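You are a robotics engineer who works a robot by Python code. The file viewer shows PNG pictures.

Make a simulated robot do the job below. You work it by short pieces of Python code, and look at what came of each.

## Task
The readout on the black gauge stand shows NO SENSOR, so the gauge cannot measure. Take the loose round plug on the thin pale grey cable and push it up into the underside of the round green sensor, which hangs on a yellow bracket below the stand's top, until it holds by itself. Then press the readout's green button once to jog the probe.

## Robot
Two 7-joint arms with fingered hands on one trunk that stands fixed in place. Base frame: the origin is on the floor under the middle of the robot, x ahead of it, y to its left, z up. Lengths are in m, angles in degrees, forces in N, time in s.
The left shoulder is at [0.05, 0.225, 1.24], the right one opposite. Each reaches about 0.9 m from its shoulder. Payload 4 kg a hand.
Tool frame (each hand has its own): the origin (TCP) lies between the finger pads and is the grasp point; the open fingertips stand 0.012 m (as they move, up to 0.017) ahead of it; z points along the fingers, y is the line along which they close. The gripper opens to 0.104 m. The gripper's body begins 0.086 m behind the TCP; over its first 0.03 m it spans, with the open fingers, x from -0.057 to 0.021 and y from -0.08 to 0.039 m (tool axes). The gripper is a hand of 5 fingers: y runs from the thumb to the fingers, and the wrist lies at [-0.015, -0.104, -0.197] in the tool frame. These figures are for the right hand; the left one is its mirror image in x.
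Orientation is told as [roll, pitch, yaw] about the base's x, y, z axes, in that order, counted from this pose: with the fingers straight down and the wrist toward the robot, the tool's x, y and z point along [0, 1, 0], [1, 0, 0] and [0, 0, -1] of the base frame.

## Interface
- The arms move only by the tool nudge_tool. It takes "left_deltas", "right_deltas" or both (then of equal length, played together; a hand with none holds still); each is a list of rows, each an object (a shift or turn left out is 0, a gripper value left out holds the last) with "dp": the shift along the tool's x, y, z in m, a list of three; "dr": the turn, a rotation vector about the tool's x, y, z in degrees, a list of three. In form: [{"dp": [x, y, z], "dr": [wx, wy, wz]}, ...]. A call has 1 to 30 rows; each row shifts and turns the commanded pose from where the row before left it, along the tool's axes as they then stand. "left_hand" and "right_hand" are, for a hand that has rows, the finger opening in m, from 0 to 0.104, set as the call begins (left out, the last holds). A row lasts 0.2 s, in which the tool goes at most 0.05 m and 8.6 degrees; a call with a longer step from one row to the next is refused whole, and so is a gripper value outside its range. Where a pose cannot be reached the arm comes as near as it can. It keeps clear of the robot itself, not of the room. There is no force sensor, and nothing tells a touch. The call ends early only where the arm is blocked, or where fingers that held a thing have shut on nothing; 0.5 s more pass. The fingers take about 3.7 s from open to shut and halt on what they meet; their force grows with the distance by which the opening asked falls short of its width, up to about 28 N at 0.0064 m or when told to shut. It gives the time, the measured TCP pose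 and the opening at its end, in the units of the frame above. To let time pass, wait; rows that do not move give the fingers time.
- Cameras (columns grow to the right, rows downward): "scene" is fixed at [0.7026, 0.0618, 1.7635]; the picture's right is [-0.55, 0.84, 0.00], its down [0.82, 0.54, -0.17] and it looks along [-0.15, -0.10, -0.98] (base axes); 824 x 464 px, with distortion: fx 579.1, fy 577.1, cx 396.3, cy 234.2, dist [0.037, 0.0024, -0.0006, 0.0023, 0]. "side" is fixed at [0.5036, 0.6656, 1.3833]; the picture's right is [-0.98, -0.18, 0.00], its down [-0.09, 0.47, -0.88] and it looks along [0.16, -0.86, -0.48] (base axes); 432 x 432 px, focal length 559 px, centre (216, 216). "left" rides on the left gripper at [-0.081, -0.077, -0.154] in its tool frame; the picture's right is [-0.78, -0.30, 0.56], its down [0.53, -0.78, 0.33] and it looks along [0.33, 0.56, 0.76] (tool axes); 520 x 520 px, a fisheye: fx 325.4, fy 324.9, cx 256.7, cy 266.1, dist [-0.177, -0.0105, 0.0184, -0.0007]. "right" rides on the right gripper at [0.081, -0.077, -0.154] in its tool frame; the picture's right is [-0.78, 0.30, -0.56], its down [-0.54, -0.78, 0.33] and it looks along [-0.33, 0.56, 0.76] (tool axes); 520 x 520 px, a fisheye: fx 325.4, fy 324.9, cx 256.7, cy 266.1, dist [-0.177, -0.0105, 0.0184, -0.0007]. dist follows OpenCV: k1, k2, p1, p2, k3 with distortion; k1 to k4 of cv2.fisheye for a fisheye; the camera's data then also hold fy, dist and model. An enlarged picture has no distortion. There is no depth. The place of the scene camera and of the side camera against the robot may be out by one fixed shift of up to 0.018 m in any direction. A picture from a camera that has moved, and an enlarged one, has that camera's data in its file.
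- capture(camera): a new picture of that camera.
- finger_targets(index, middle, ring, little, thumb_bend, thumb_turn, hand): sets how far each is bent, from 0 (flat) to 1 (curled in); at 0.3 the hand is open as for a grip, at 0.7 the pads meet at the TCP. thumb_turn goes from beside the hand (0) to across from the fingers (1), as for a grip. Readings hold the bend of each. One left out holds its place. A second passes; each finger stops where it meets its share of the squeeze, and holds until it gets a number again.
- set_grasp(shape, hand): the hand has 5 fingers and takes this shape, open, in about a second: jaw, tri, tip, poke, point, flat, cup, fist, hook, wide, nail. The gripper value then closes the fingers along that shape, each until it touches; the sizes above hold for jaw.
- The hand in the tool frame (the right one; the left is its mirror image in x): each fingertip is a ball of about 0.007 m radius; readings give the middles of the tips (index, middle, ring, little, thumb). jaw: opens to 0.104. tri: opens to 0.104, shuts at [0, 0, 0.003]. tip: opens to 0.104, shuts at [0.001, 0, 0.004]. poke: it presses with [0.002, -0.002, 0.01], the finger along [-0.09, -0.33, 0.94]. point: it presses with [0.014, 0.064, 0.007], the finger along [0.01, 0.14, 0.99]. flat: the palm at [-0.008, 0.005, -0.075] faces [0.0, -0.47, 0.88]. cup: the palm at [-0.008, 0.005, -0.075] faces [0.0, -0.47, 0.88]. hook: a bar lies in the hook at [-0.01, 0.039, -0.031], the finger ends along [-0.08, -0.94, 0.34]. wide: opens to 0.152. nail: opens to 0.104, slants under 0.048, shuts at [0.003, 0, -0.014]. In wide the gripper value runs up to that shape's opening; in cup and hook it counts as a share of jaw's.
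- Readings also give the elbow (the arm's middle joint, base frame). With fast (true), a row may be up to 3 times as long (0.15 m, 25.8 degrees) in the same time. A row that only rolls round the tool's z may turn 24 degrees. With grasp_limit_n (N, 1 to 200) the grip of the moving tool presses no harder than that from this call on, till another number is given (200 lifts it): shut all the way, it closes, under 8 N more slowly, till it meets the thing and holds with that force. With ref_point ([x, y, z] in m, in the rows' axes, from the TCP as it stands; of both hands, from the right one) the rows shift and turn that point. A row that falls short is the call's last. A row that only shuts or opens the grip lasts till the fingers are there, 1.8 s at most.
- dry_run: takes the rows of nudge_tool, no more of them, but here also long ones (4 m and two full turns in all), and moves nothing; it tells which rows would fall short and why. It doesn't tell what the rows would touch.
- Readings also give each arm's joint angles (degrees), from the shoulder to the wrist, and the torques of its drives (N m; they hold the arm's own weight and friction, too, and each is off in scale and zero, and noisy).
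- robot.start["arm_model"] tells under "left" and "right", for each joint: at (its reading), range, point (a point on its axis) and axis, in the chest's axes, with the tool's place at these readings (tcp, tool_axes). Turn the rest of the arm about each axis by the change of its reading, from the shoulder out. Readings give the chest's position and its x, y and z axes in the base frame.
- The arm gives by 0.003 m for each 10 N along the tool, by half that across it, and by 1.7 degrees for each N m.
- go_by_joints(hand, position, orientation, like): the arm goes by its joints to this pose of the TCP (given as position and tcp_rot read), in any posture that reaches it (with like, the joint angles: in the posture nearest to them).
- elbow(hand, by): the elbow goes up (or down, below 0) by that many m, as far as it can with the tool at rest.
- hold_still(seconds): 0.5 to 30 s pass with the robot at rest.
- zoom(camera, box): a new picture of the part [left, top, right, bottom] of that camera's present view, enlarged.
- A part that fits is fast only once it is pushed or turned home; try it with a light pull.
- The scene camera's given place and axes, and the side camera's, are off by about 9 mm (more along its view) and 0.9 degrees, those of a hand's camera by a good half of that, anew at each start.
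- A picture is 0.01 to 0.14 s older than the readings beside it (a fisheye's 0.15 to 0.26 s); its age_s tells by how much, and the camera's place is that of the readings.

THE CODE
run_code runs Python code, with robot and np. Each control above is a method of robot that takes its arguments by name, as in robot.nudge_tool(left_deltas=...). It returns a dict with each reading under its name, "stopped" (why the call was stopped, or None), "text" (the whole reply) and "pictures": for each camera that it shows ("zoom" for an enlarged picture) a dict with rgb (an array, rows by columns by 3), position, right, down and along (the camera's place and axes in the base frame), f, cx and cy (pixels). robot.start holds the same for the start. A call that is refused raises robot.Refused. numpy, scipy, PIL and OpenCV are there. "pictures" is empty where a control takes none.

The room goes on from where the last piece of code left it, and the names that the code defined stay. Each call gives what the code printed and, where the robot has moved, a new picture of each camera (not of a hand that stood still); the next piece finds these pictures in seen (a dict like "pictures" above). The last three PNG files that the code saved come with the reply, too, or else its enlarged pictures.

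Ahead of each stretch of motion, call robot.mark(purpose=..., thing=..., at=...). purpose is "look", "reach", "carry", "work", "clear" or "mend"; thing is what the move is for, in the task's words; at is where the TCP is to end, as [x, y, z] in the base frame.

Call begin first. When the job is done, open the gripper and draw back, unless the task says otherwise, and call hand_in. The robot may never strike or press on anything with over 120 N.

Request:
begin()

```text
The code runs in /workdir/runs/start0.
time: 0.0
left_position: [0.6005, 0.2496, 1.2063]
left_tcp_rot: [-0.1, -0.1, 0.0]
left_opening: 0.1036
left_shape: jaw
left_bend: [0.3, 0.3, 0.3, 0.3, 0.3, 0.97]
left_fingertips: [[-0.0062, 0.0576, 0.0025], [0.0105, 0.0586, 0.0033], [0.0282, 0.0595, 0.0001], [0.0434, 0.0569, -0.0188], [0.0004, -0.059, 0.0012]]
left_joint angles: [76.1, 40.6, -40.5, 98.1, 54.7, -103.4, 36.6]
left_joint torques: [16.82, 1.75, 7.1, 2.21, -0.47, 0.69, -0.11]
left_elbow: [0.3208, 0.4458, 1.191]
right_position: [0.588, -0.2912, 1.2043]
right_tcp_rot: [0.1, 0.0, 0.0]
right_opening: 0.1038
right_shape: jaw
right_bend: [0.3, 0.3, 0.3, 0.3, 0.3, 0.97]
right_fingertips: [[0.0059, 0.0584, 0.0029], [-0.0114, 0.0595, 0.0042], [-0.0278, 0.0592, -0.0002], [-0.0436, 0.0569, -0.0192], [0.0001, -0.0586, 0.0017]]
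right_joint angles: [84.4, 53.3, -54.5, 99.8, 66.3, -93.2, 38.2]
right_joint torques: [16.01, 1.08, 6.64, 0.48, -0.54, 0.62, 0.07]
right_elbow: [0.2729, -0.4968, 1.2322]
chest position: [-0.0003, -0.0007, 1.2401]
chest axes: [[1.0, 0.0, 0.0], [0.0, 1.0, 0.0], [0.0, 0.0, 1.0]]
at 0 s; pictures: scene, right, left, side
```

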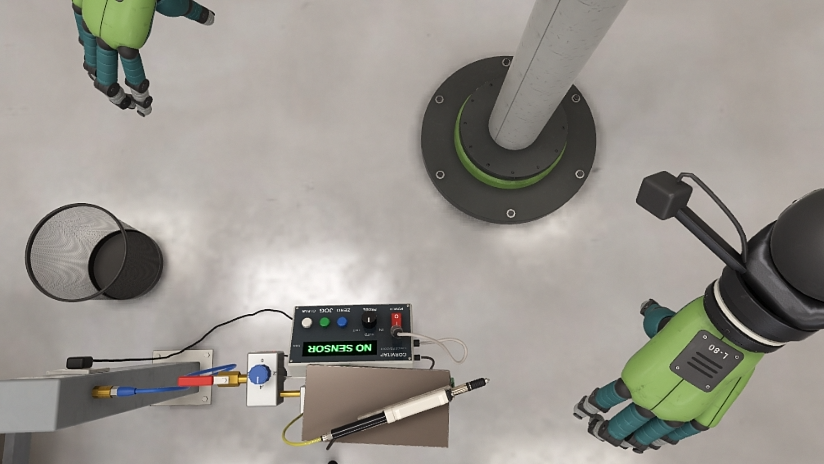

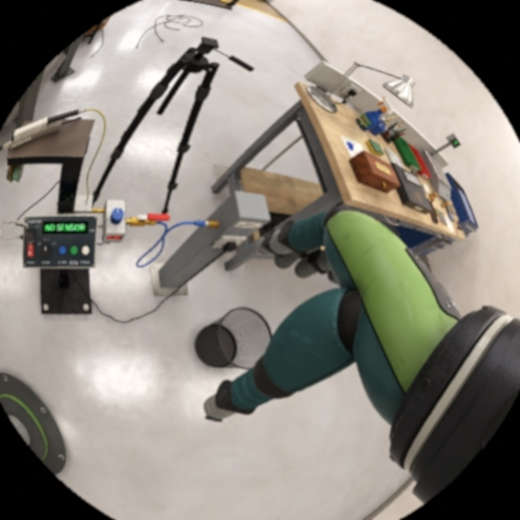

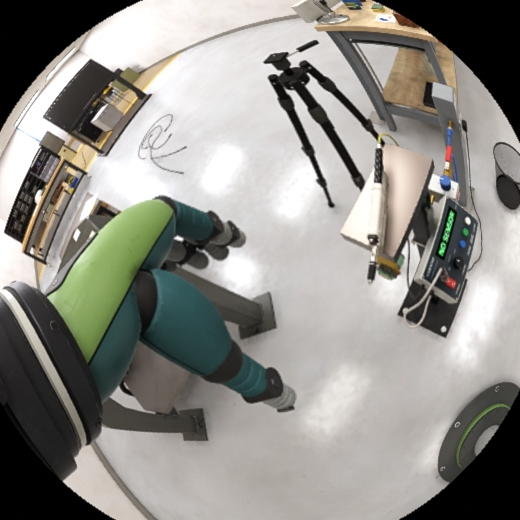

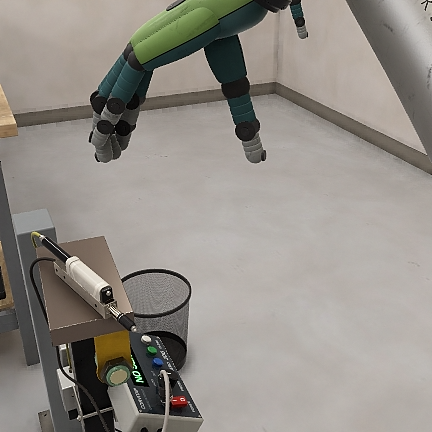

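```python
from PIL import Image
import cv2, json
print(robot.start.keys())
for k,p in robot.start['pictures'].items():
    print(k,{a:(b if a!='rgb' else b.shape) for a,b in p.items()})
print(robot.start['arm_model'])
def sv(p,n): Image.fromarray(p['rgb']).save(n)
z1=robot.zoom(camera='side',box=[70,290,212,432])['pictures']['zoom']; sv(z1,'a.png')
z2=robot.zoom(camera='left',box=[340,190,490,340])['pictures']['zoom']; sv(z2,'b.png')
z3=robot.zoom(camera='scene',box=[270,280,510,464])['pictures']['zoom']; sv(z3,'c.png')
print({a:(b if a!='rgb' else b.shape) for a,b in z2.items()})
```

```text
dict_keys(['stopped', 'text', 'time', 'left_position', 'left_tcp_rot', 'left_opening', 'left_shape', 'left_bend', 'left_fingertips', 'left_joint angles', 'left_joint torques', 'left_elbow', 'right_position', 'right_tcp_rot', 'right_opening', 'right_shape', 'right_bend', 'right_fingertips', 'right_joint angles', 'right_joint torques', 'right_elbow', 'chest position', 'chest axes', 'pictures', 'arm_model'])
scene {'position': array([0.7026, 0.0618, 1.7635]), 'right': array([-0.5463,  0.8376,  0.    ]), 'down': array([ 0.8248,  0.538 , -0.1739]), 'along': array([-0.1456, -0.095 , -0.9848]), 'f': 579.1, 'cx': 396.3, 'cy': 234.2, 'fy': 577.1, 'dist': array([ 0.037 ,  0.0024, -0.0006,  0.0023,  0.    ]), 'model': 'radial', 'age_s': 0.045, 'rgb': (464, 824, 3)}
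right {'position': array([ 0.5103, -0.2097,  1.3589]), 'right': array([ 0.2956, -0.7769,  0.5559]), 'down': array([-0.7776, -0.5338, -0.3325]), 'along': array([ 0.555 , -0.3338, -0.7619]), 'f': 325.4, 'cx': 256.7, 'cy': 266.1, 'fy': 324.9, 'dist': array([-0.177 , -0.0105,  0.0184, -0.0007]), 'model': 'fisheye', 'age_s': 0.16, 'rgb': (520, 520, 3)}
left {'position': array([0.5221, 0.1679, 1.36  ]), 'right': array([-0.2961, -0.7766, -0.5561]), 'down': array([-0.7768,  0.5346, -0.3329]), 'along': array([ 0.5557,  0.3333, -0.7616]), 'f': 325.4, 'cx': 256.7, 'cy': 266.1, 'fy': 324.9, 'dist': array([-0.177 , -0.0105,  0.0184, -0.0007]), 'model': 'fisheye', 'age_s': 0.234, 'rgb': (520, 520, 3)}
side {'position': array([0.5036, 0.6656, 1.3833]), 'right': array([-0.9831, -0.1828,  0.    ]), 'down': array([-0.0879,  0.4727, -0.8768]), 'along': array([ 0.1603, -0.862 , -0.4808]), 'f': 559.0, 'cx': 216.0, 'cy': 216.0, 'age_s': 0.025, 'rgb': (432, 432, 3)}
{'left': {'at': [76.07, 40.64, -40.47, 98.07, 54.69, -103.44, 36.55], 'range': [[-66.0, 170.0], [-23.0, 147.0], [-147.0, 147.0], [2.0, 144.0], [-164.0, 164.0], [-115.0, 115.0], [-172.0, 172.0]], 'point': [[0.05, 0.155, 0.0], [0.05, 0.225, 0.0], [0.1273, 0.2934, -0.0192], [0.3197, 0.4431, -0.0512], [0.387, 0.3934, 0.0162], [0.4957, 0.2635, 0.1634], [0.5288, 0.2635, 0.1195]], 'axis': [[0.0, -1.0, 0.0], [0.2408, 0.0, 0.9706], [-0.7365, -0.6512, 0.1827], [0.3245, -0.5773, -0.7493], [-0.4842, 0.5791, -0.6559], [-0.4755, -0.8034, -0.3583], [-0.6018, 0.0001, 0.7986]], 'slides': [False, False, False, False, False, False, False], 'tcp': [0.6002, 0.2485, -0.0339], 'tool_axes': [[-0.0001, 1.0, -0.0002], [1.0, 0.0001, 0.0], [0.0, -0.0002, -1.0]]}, 'right': {'at': [84.44, 53.27, -54.5, 99.81, 66.35, -93.2, 38.19], 'range': [[-66.0, 170.0], [-23.0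, 147.0], [-147.0, 147.0], [2.0, 144.0], [-164.0, 164.0], [-115.0, 115.0], [-172.0, 172.0]], 'point': [[0.05, -0.155, 0.0], [0.05, -0.225, 0.0], [0.1125, -0.3092, -0.0061], [0.2725, -0.4958, -0.01], [0.3493, -0.4448, 0.0453], [0.4826, -0.3065, 0.1613], [0.5157, -0.3065, 0.1174]], 'axis': [[0.0, -1.0, 0.0], [-0.0968, 0.0, -0.9953], [0.5953, -0.8014, -0.0579], [-0.3844, -0.3473, 0.8553], [0.5939, 0.6163, 0.5172], [0.4932, -0.7868, 0.3712], [0.6015, 0.0002, -0.7989]], 'slides': [False, False, False, False, False, False, False], 'tcp': [0.587, -0.2915, -0.036], 'tool_axes': [[0.001, 1.0, 0.0009], [1.0, -0.001, -0.0004], [-0.0004, 0.0009, -1.0]]}}
{'position': array([0.5221, 0.1679, 1.36  ]), 'right': array([-0.2961, -0.7766, -0.5561]), 'down': array([-0.7768,  0.5346, -0.3329]), 'along': array([ 0.5557,  0.3333, -0.7616]), 'f': 605.2, 'cx': -160.4, 'cy': 263.5, 'age_s': 0.234, 'rgb': (520, 520, 3)}
at 0 s; pictures: a.png, b.png, c.png
```

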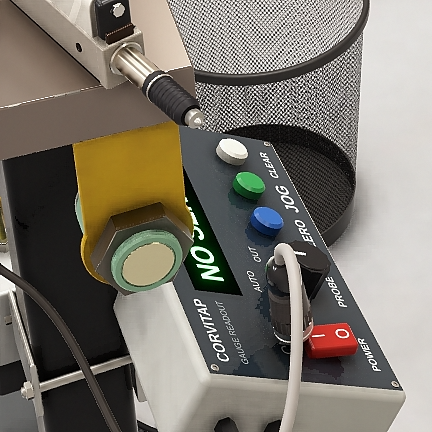

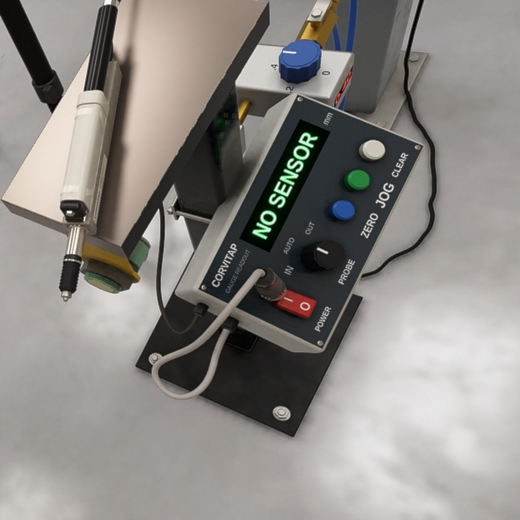

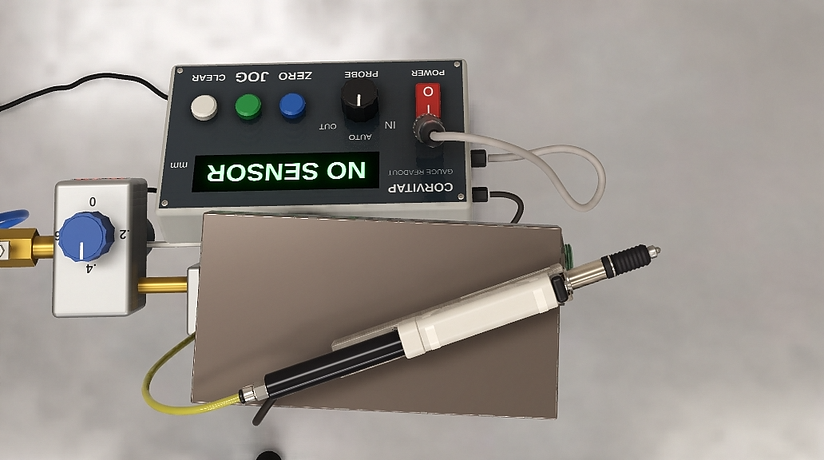

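```python
def Z(cam,box,n=None,up=None):
    p=robot.zoom(camera=cam,box=box)['pictures']['zoom']
    if n:
        im=Image.fromarray(p['rgb'])
        if up: im=im.resize((int(im.width*up),int(im.height*up)),Image.LANCZOS)
        im.save(n)
    return p
z1=Z('side',[135,355,207,427],'a.png',2)
z2=Z('left',[395,255,470,330],'b.png',2)
z3=Z('scene',[360,310,480,378],'c.png')
```

```text
at 0 s; pictures: a.png, b.png, c.png
```

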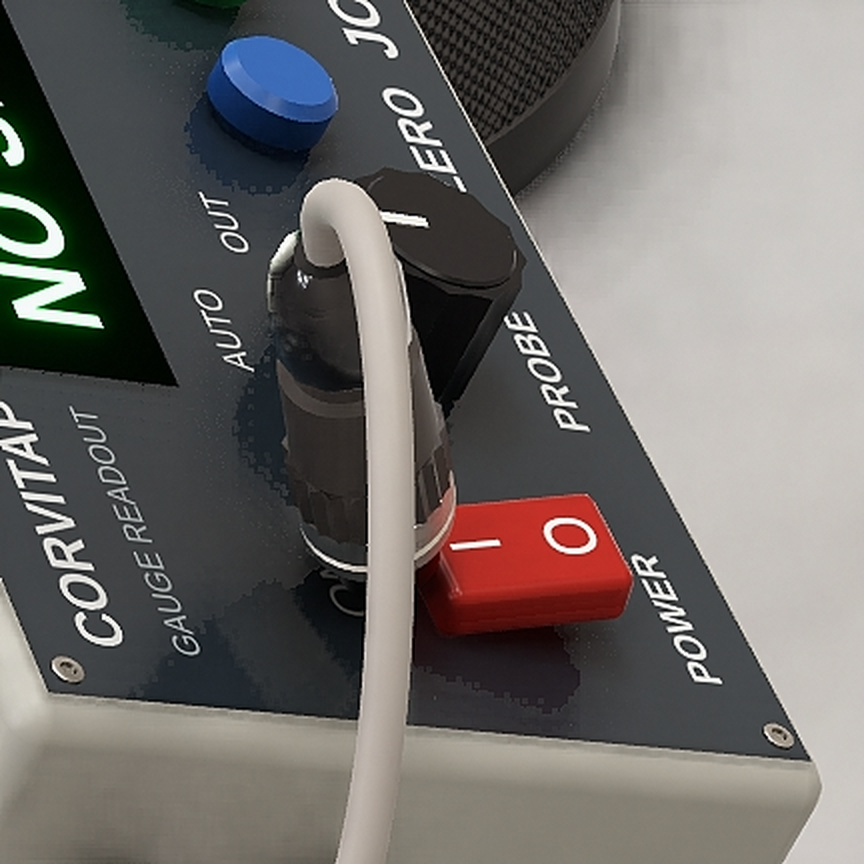

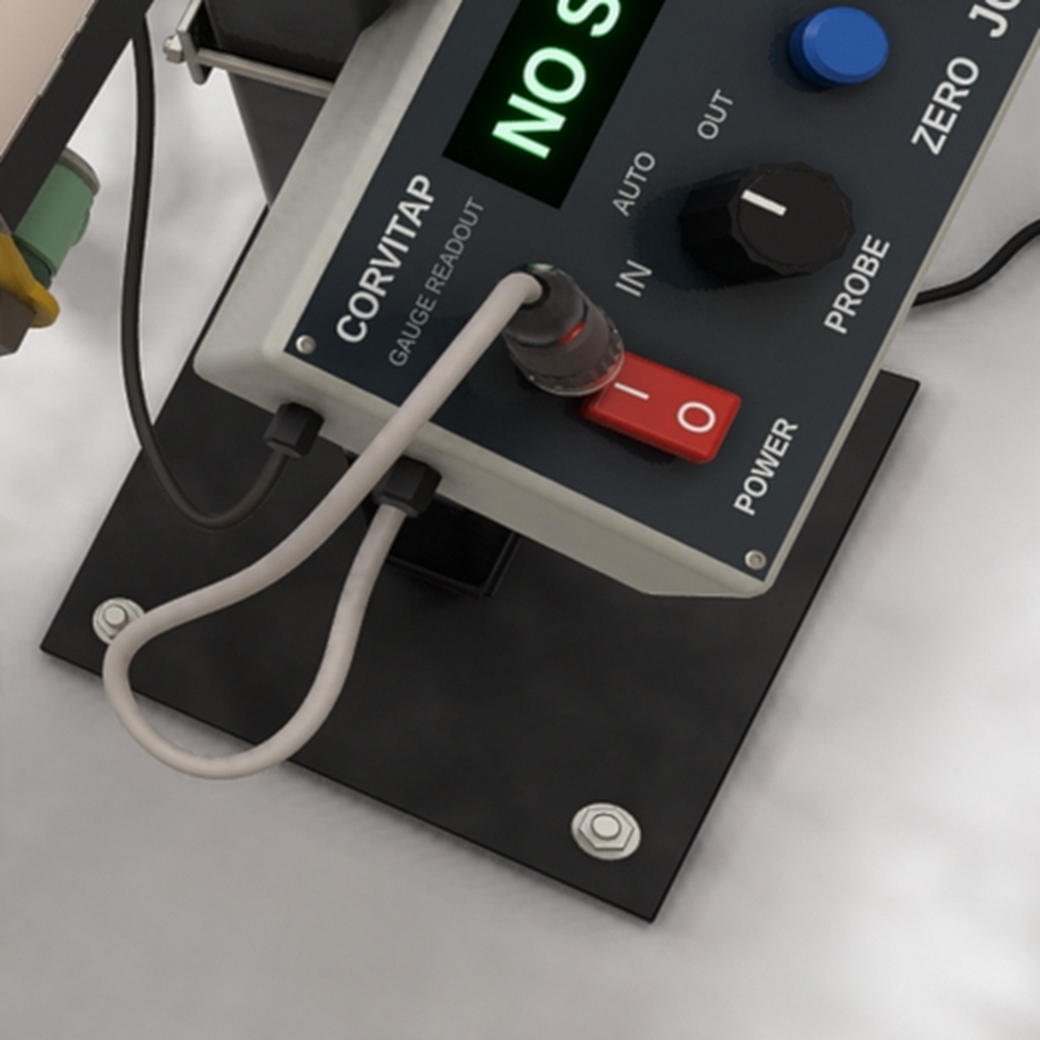

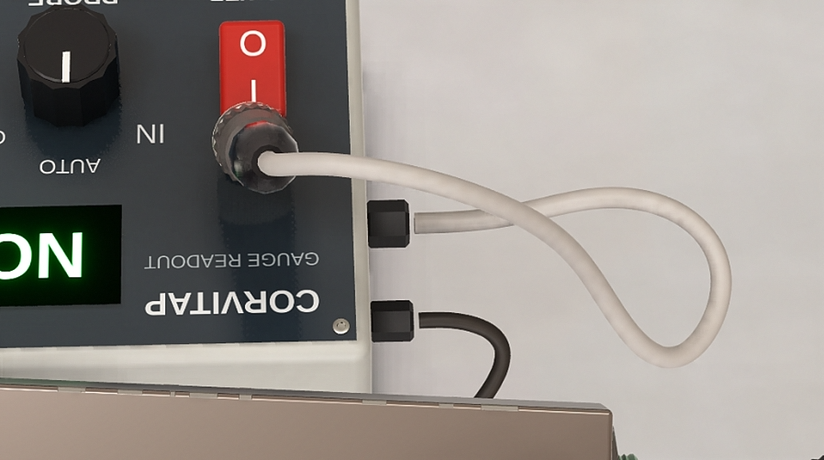

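```python
z4=Z('right',[0,130,140,270],'a.png',2)
z5=Z('left',[355,230,425,300],'b.png',2)
z6=Z('side',[80,325,152,397],'c.png',2)
```

```text
at 0 s; pictures: a.png, b.png, c.png
```

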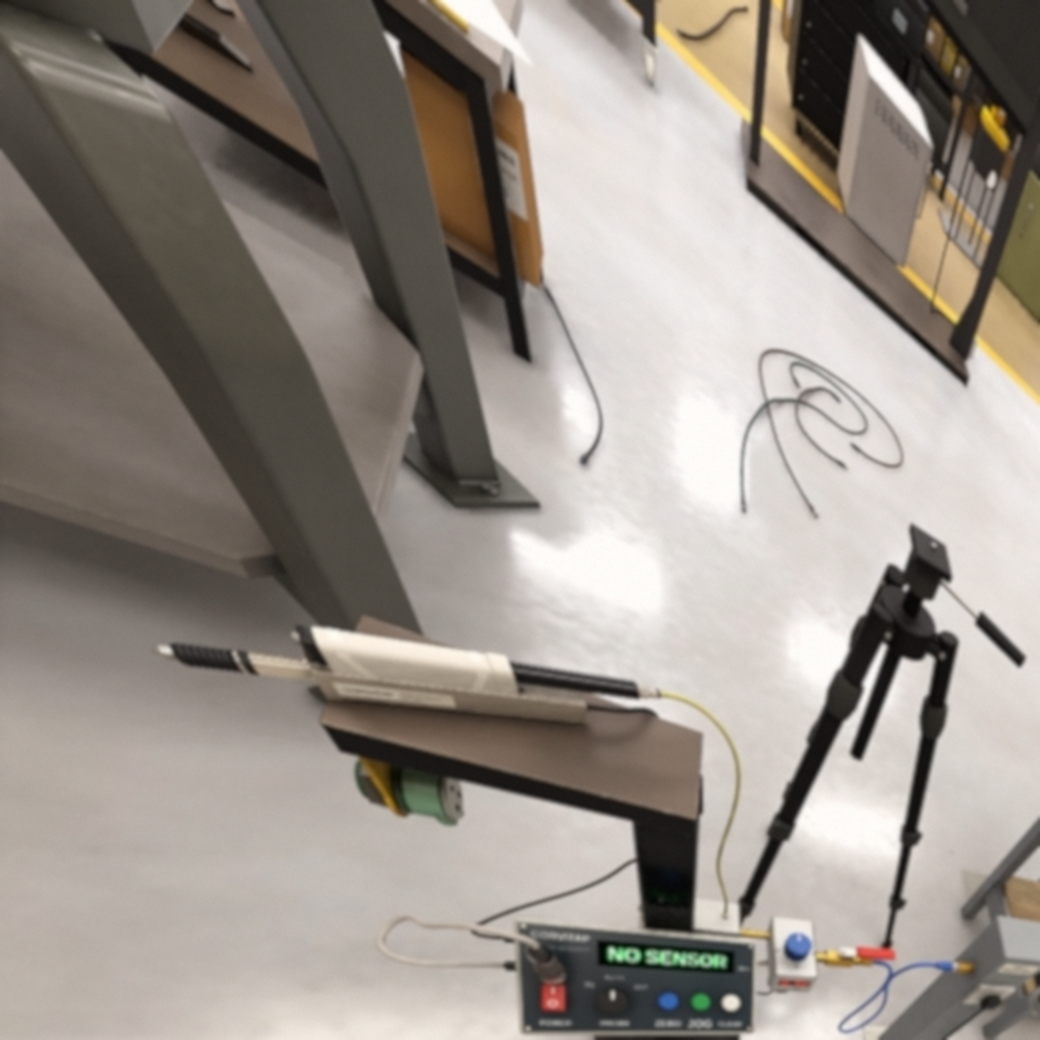

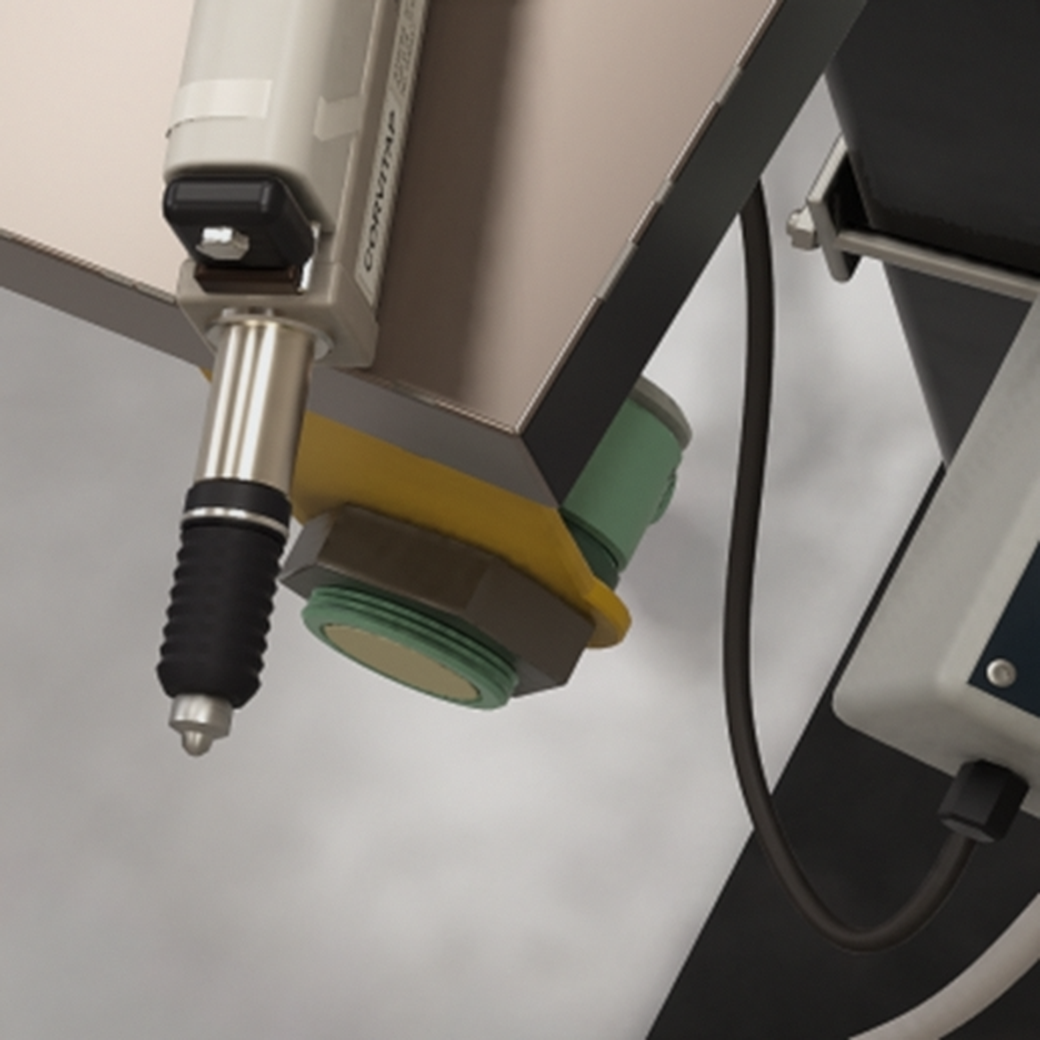

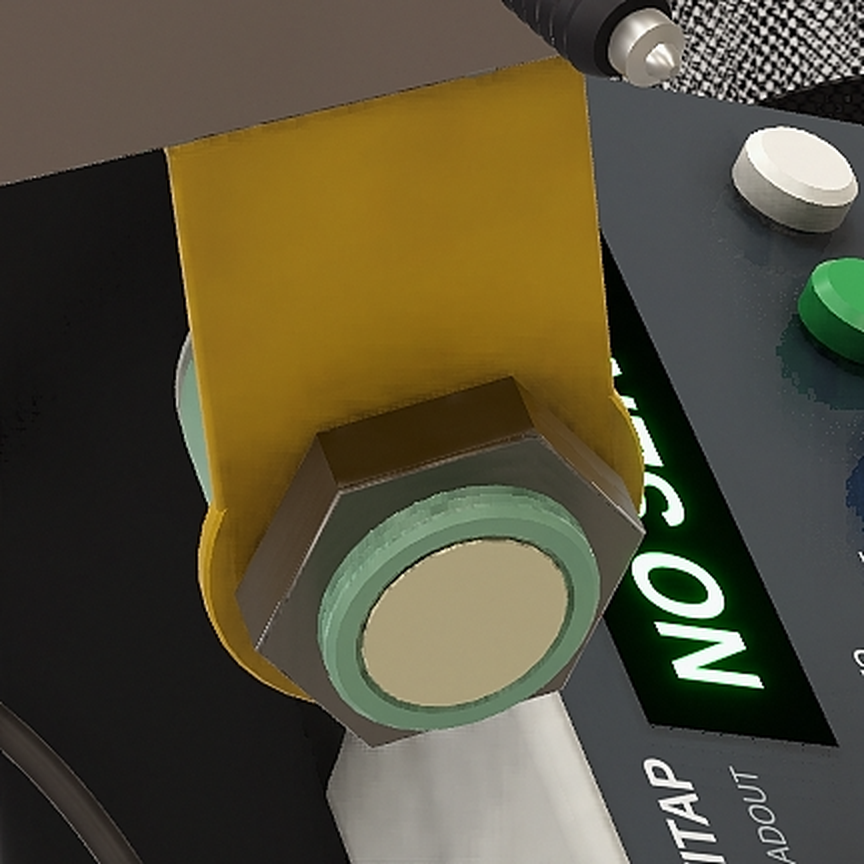

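```python
z7=Z('right',[0,155,40,195],'a.png',2)
z8=Z('right',[0,205,70,275],'b.png',2)
for z in (z4,z7,z8): print({a:(b if a!='rgb' else b.shape) for a,b in z.items()})
z9=Z('left',[420,270,460,310],'c.png',2)
```

```text
{'position': array([ 0.5103, -0.2097,  1.3589]), 'right': array([ 0.2956, -0.7769,  0.5559]), 'down': array([-0.7776, -0.5338, -0.3325]), 'along': array([ 0.555 , -0.3338, -0.7619]), 'f': 240.2, 'cx': 514.9, 'cy': 514.9, 'age_s': 0.16, 'rgb': (520, 520, 3)}
{'position': array([ 0.5103, -0.2097,  1.3589]), 'right': array([ 0.2956, -0.7769,  0.5559]), 'down': array([-0.7776, -0.5338, -0.3325]), 'along': array([ 0.555 , -0.3338, -0.7619]), 'f': 776.0, 'cx': 1259.5, 'cy': 654.2, 'age_s': 0.16, 'rgb': (520, 520, 3)}
{'position': array([ 0.5103, -0.2097,  1.3589]), 'right': array([ 0.2956, -0.7769,  0.5559]), 'down': array([-0.7776, -0.5338, -0.3325]), 'along': array([ 0.555 , -0.3338, -0.7619]), 'f': 746.1, 'cx': 1047.5, 'cy': 367.5, 'age_s': 0.16, 'rgb': (520, 520, 3)}
at 0 s; pictures: a.png, b.png, c.png
```

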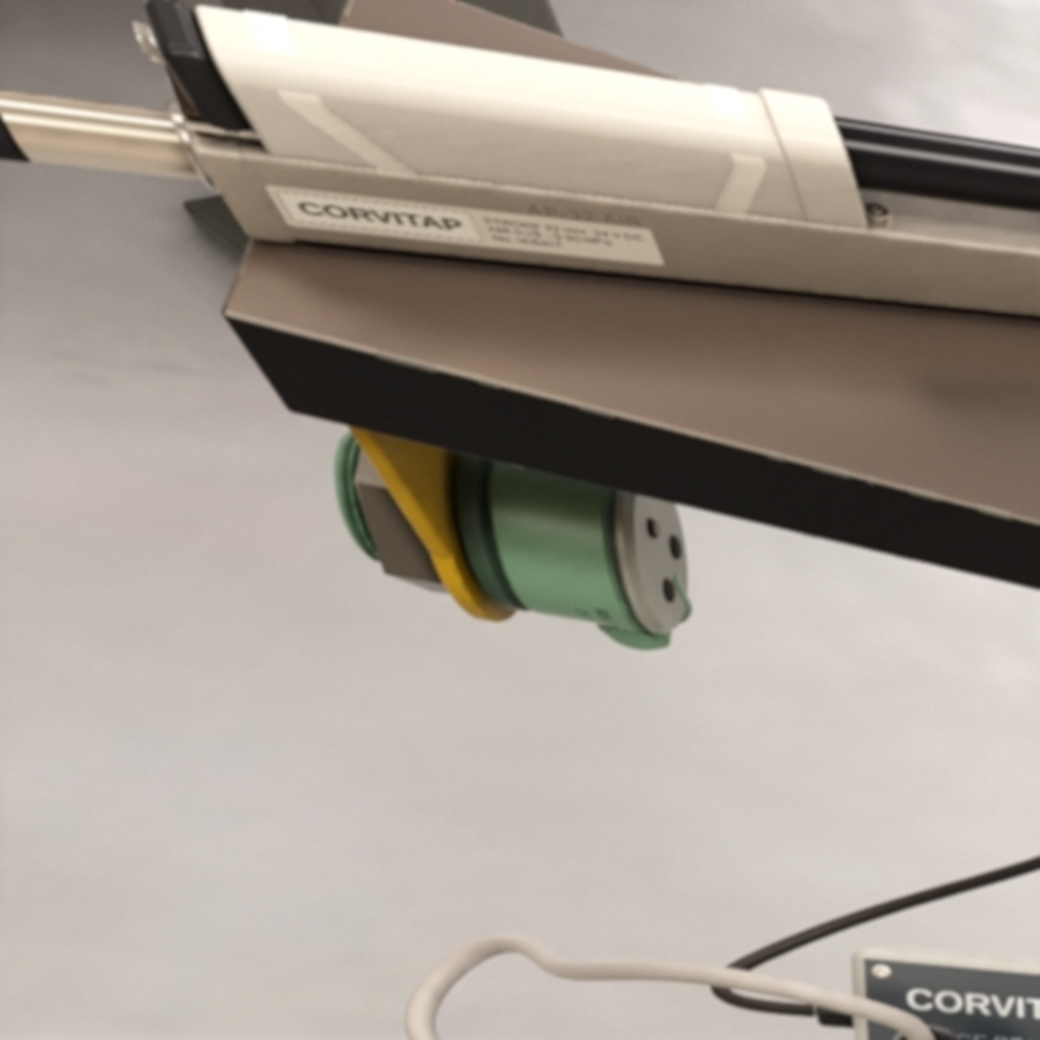

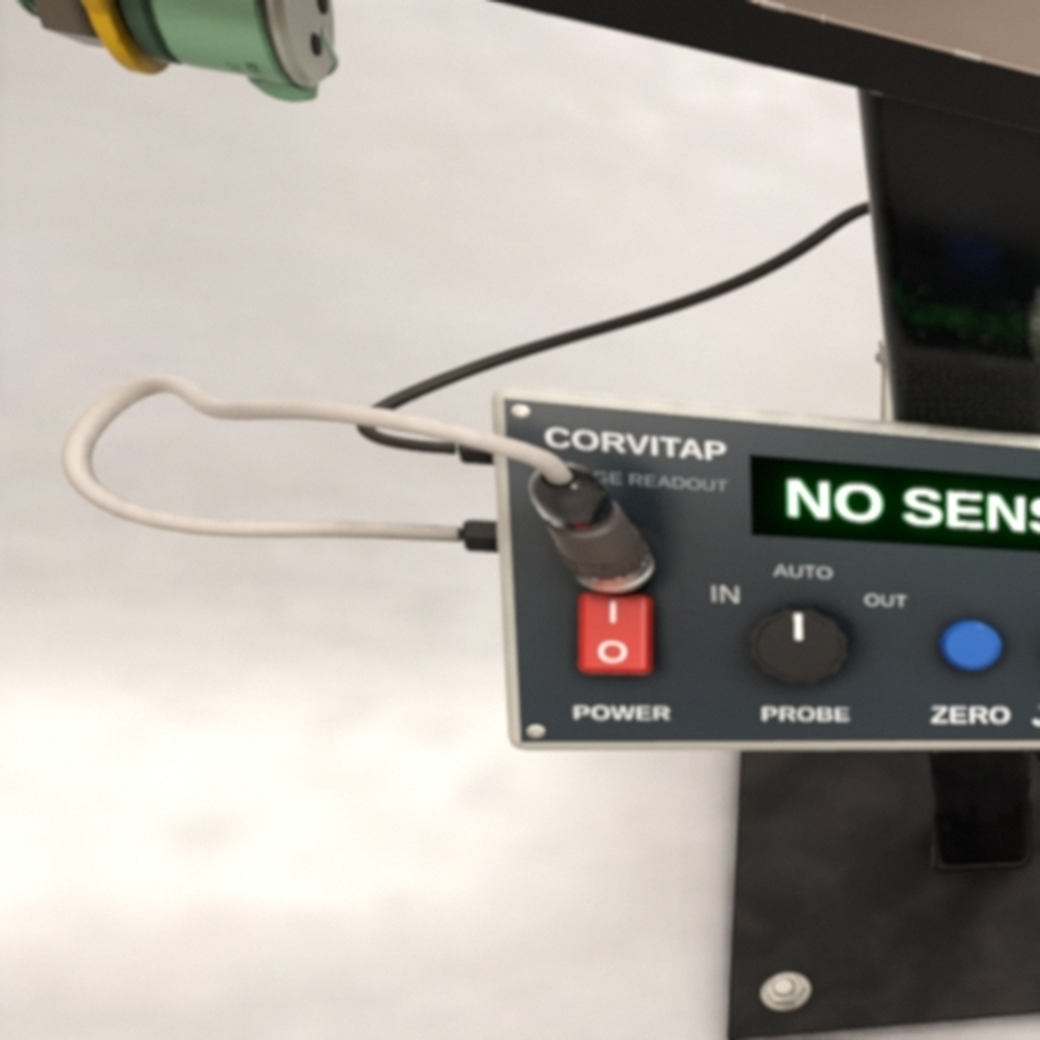

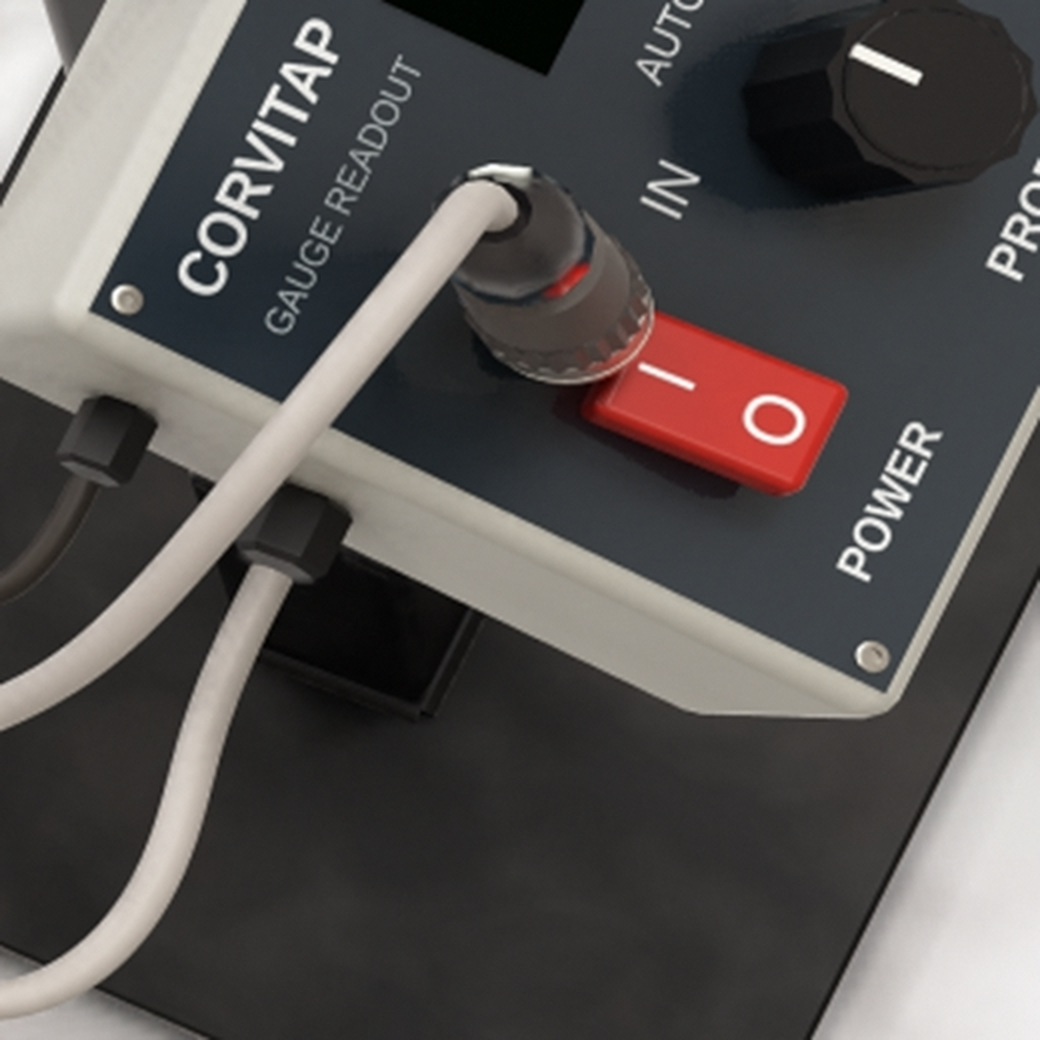

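```python
s1=Z('scene',[280,295,430,379],'a.png',1.5)
s2=Z('scene',[290,355,490,464],'b.png',1.5)
r1=Z('right',[15,195,105,285],'c.png',2)
for z in (s1,s2,r1): print({a:(b if a!='rgb' else b.shape) for a,b in z.items()})
```

```text
{'position': array([0.7026, 0.0618, 1.7635]), 'right': array([-0.5463,  0.8376,  0.    ]), 'down': array([ 0.8248,  0.538 , -0.1739]), 'along': array([-0.1456, -0.095 , -0.9848]), 'f': 3166.7, 'cx': 637.6, 'cy': -333.3, 'age_s': 0.045, 'rgb': (460, 824, 3)}
{'position': array([0.7026, 0.0618, 1.7635]), 'right': array([-0.5463,  0.8376,  0.    ]), 'down': array([ 0.8248,  0.538 , -0.1739]), 'along': array([-0.1456, -0.095 , -0.9848]), 'f': 2391.4, 'cx': 438.5, 'cy': -493.4, 'age_s': 0.045, 'rgb': (460, 824, 3)}
{'position': array([ 0.5103, -0.2097,  1.3589]), 'right': array([ 0.2956, -0.7769,  0.5559]), 'down': array([-0.7776, -0.5338, -0.3325]), 'along': array([ 0.555 , -0.3338, -0.7619]), 'f': 762.0, 'cx': 924.0, 'cy': 361.7, 'age_s': 0.16, 'rgb': (520, 520, 3)}
at 0 s; pictures: a.png, b.png, c.png
```

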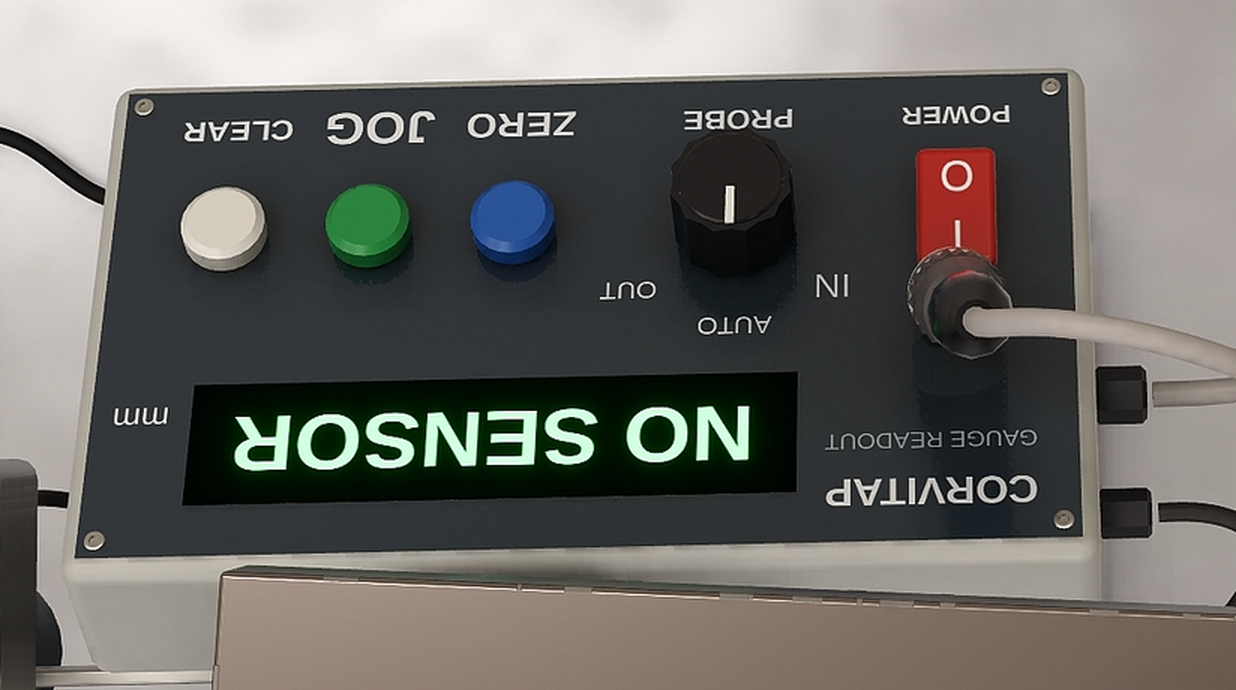

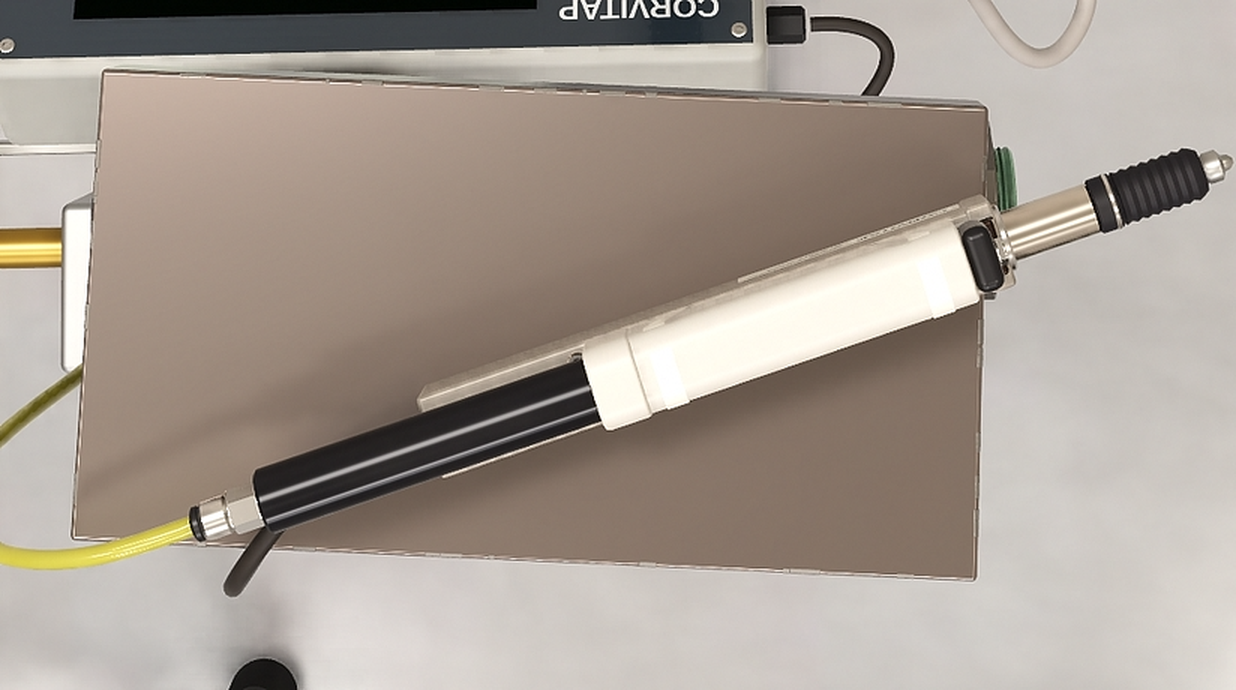

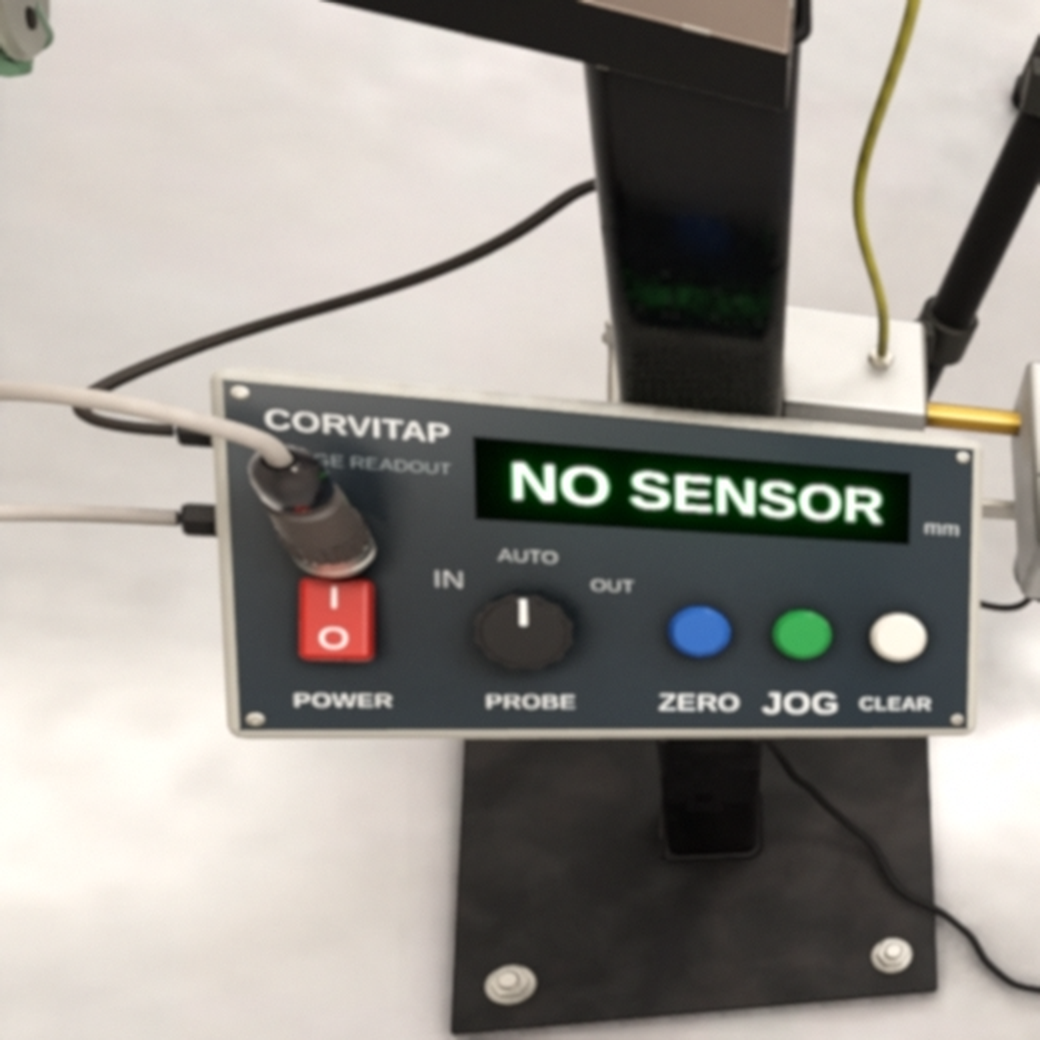

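```python
r2=Z('right',[0,95,110,205],'a.png',2)
l1=Z('left',[330,125,490,285],'b.png',2)
d1=Z('side',[10,220,222,432],'c.png',2.5)
```

```text
at 0 s; pictures: a.png, b.png, c.png
```

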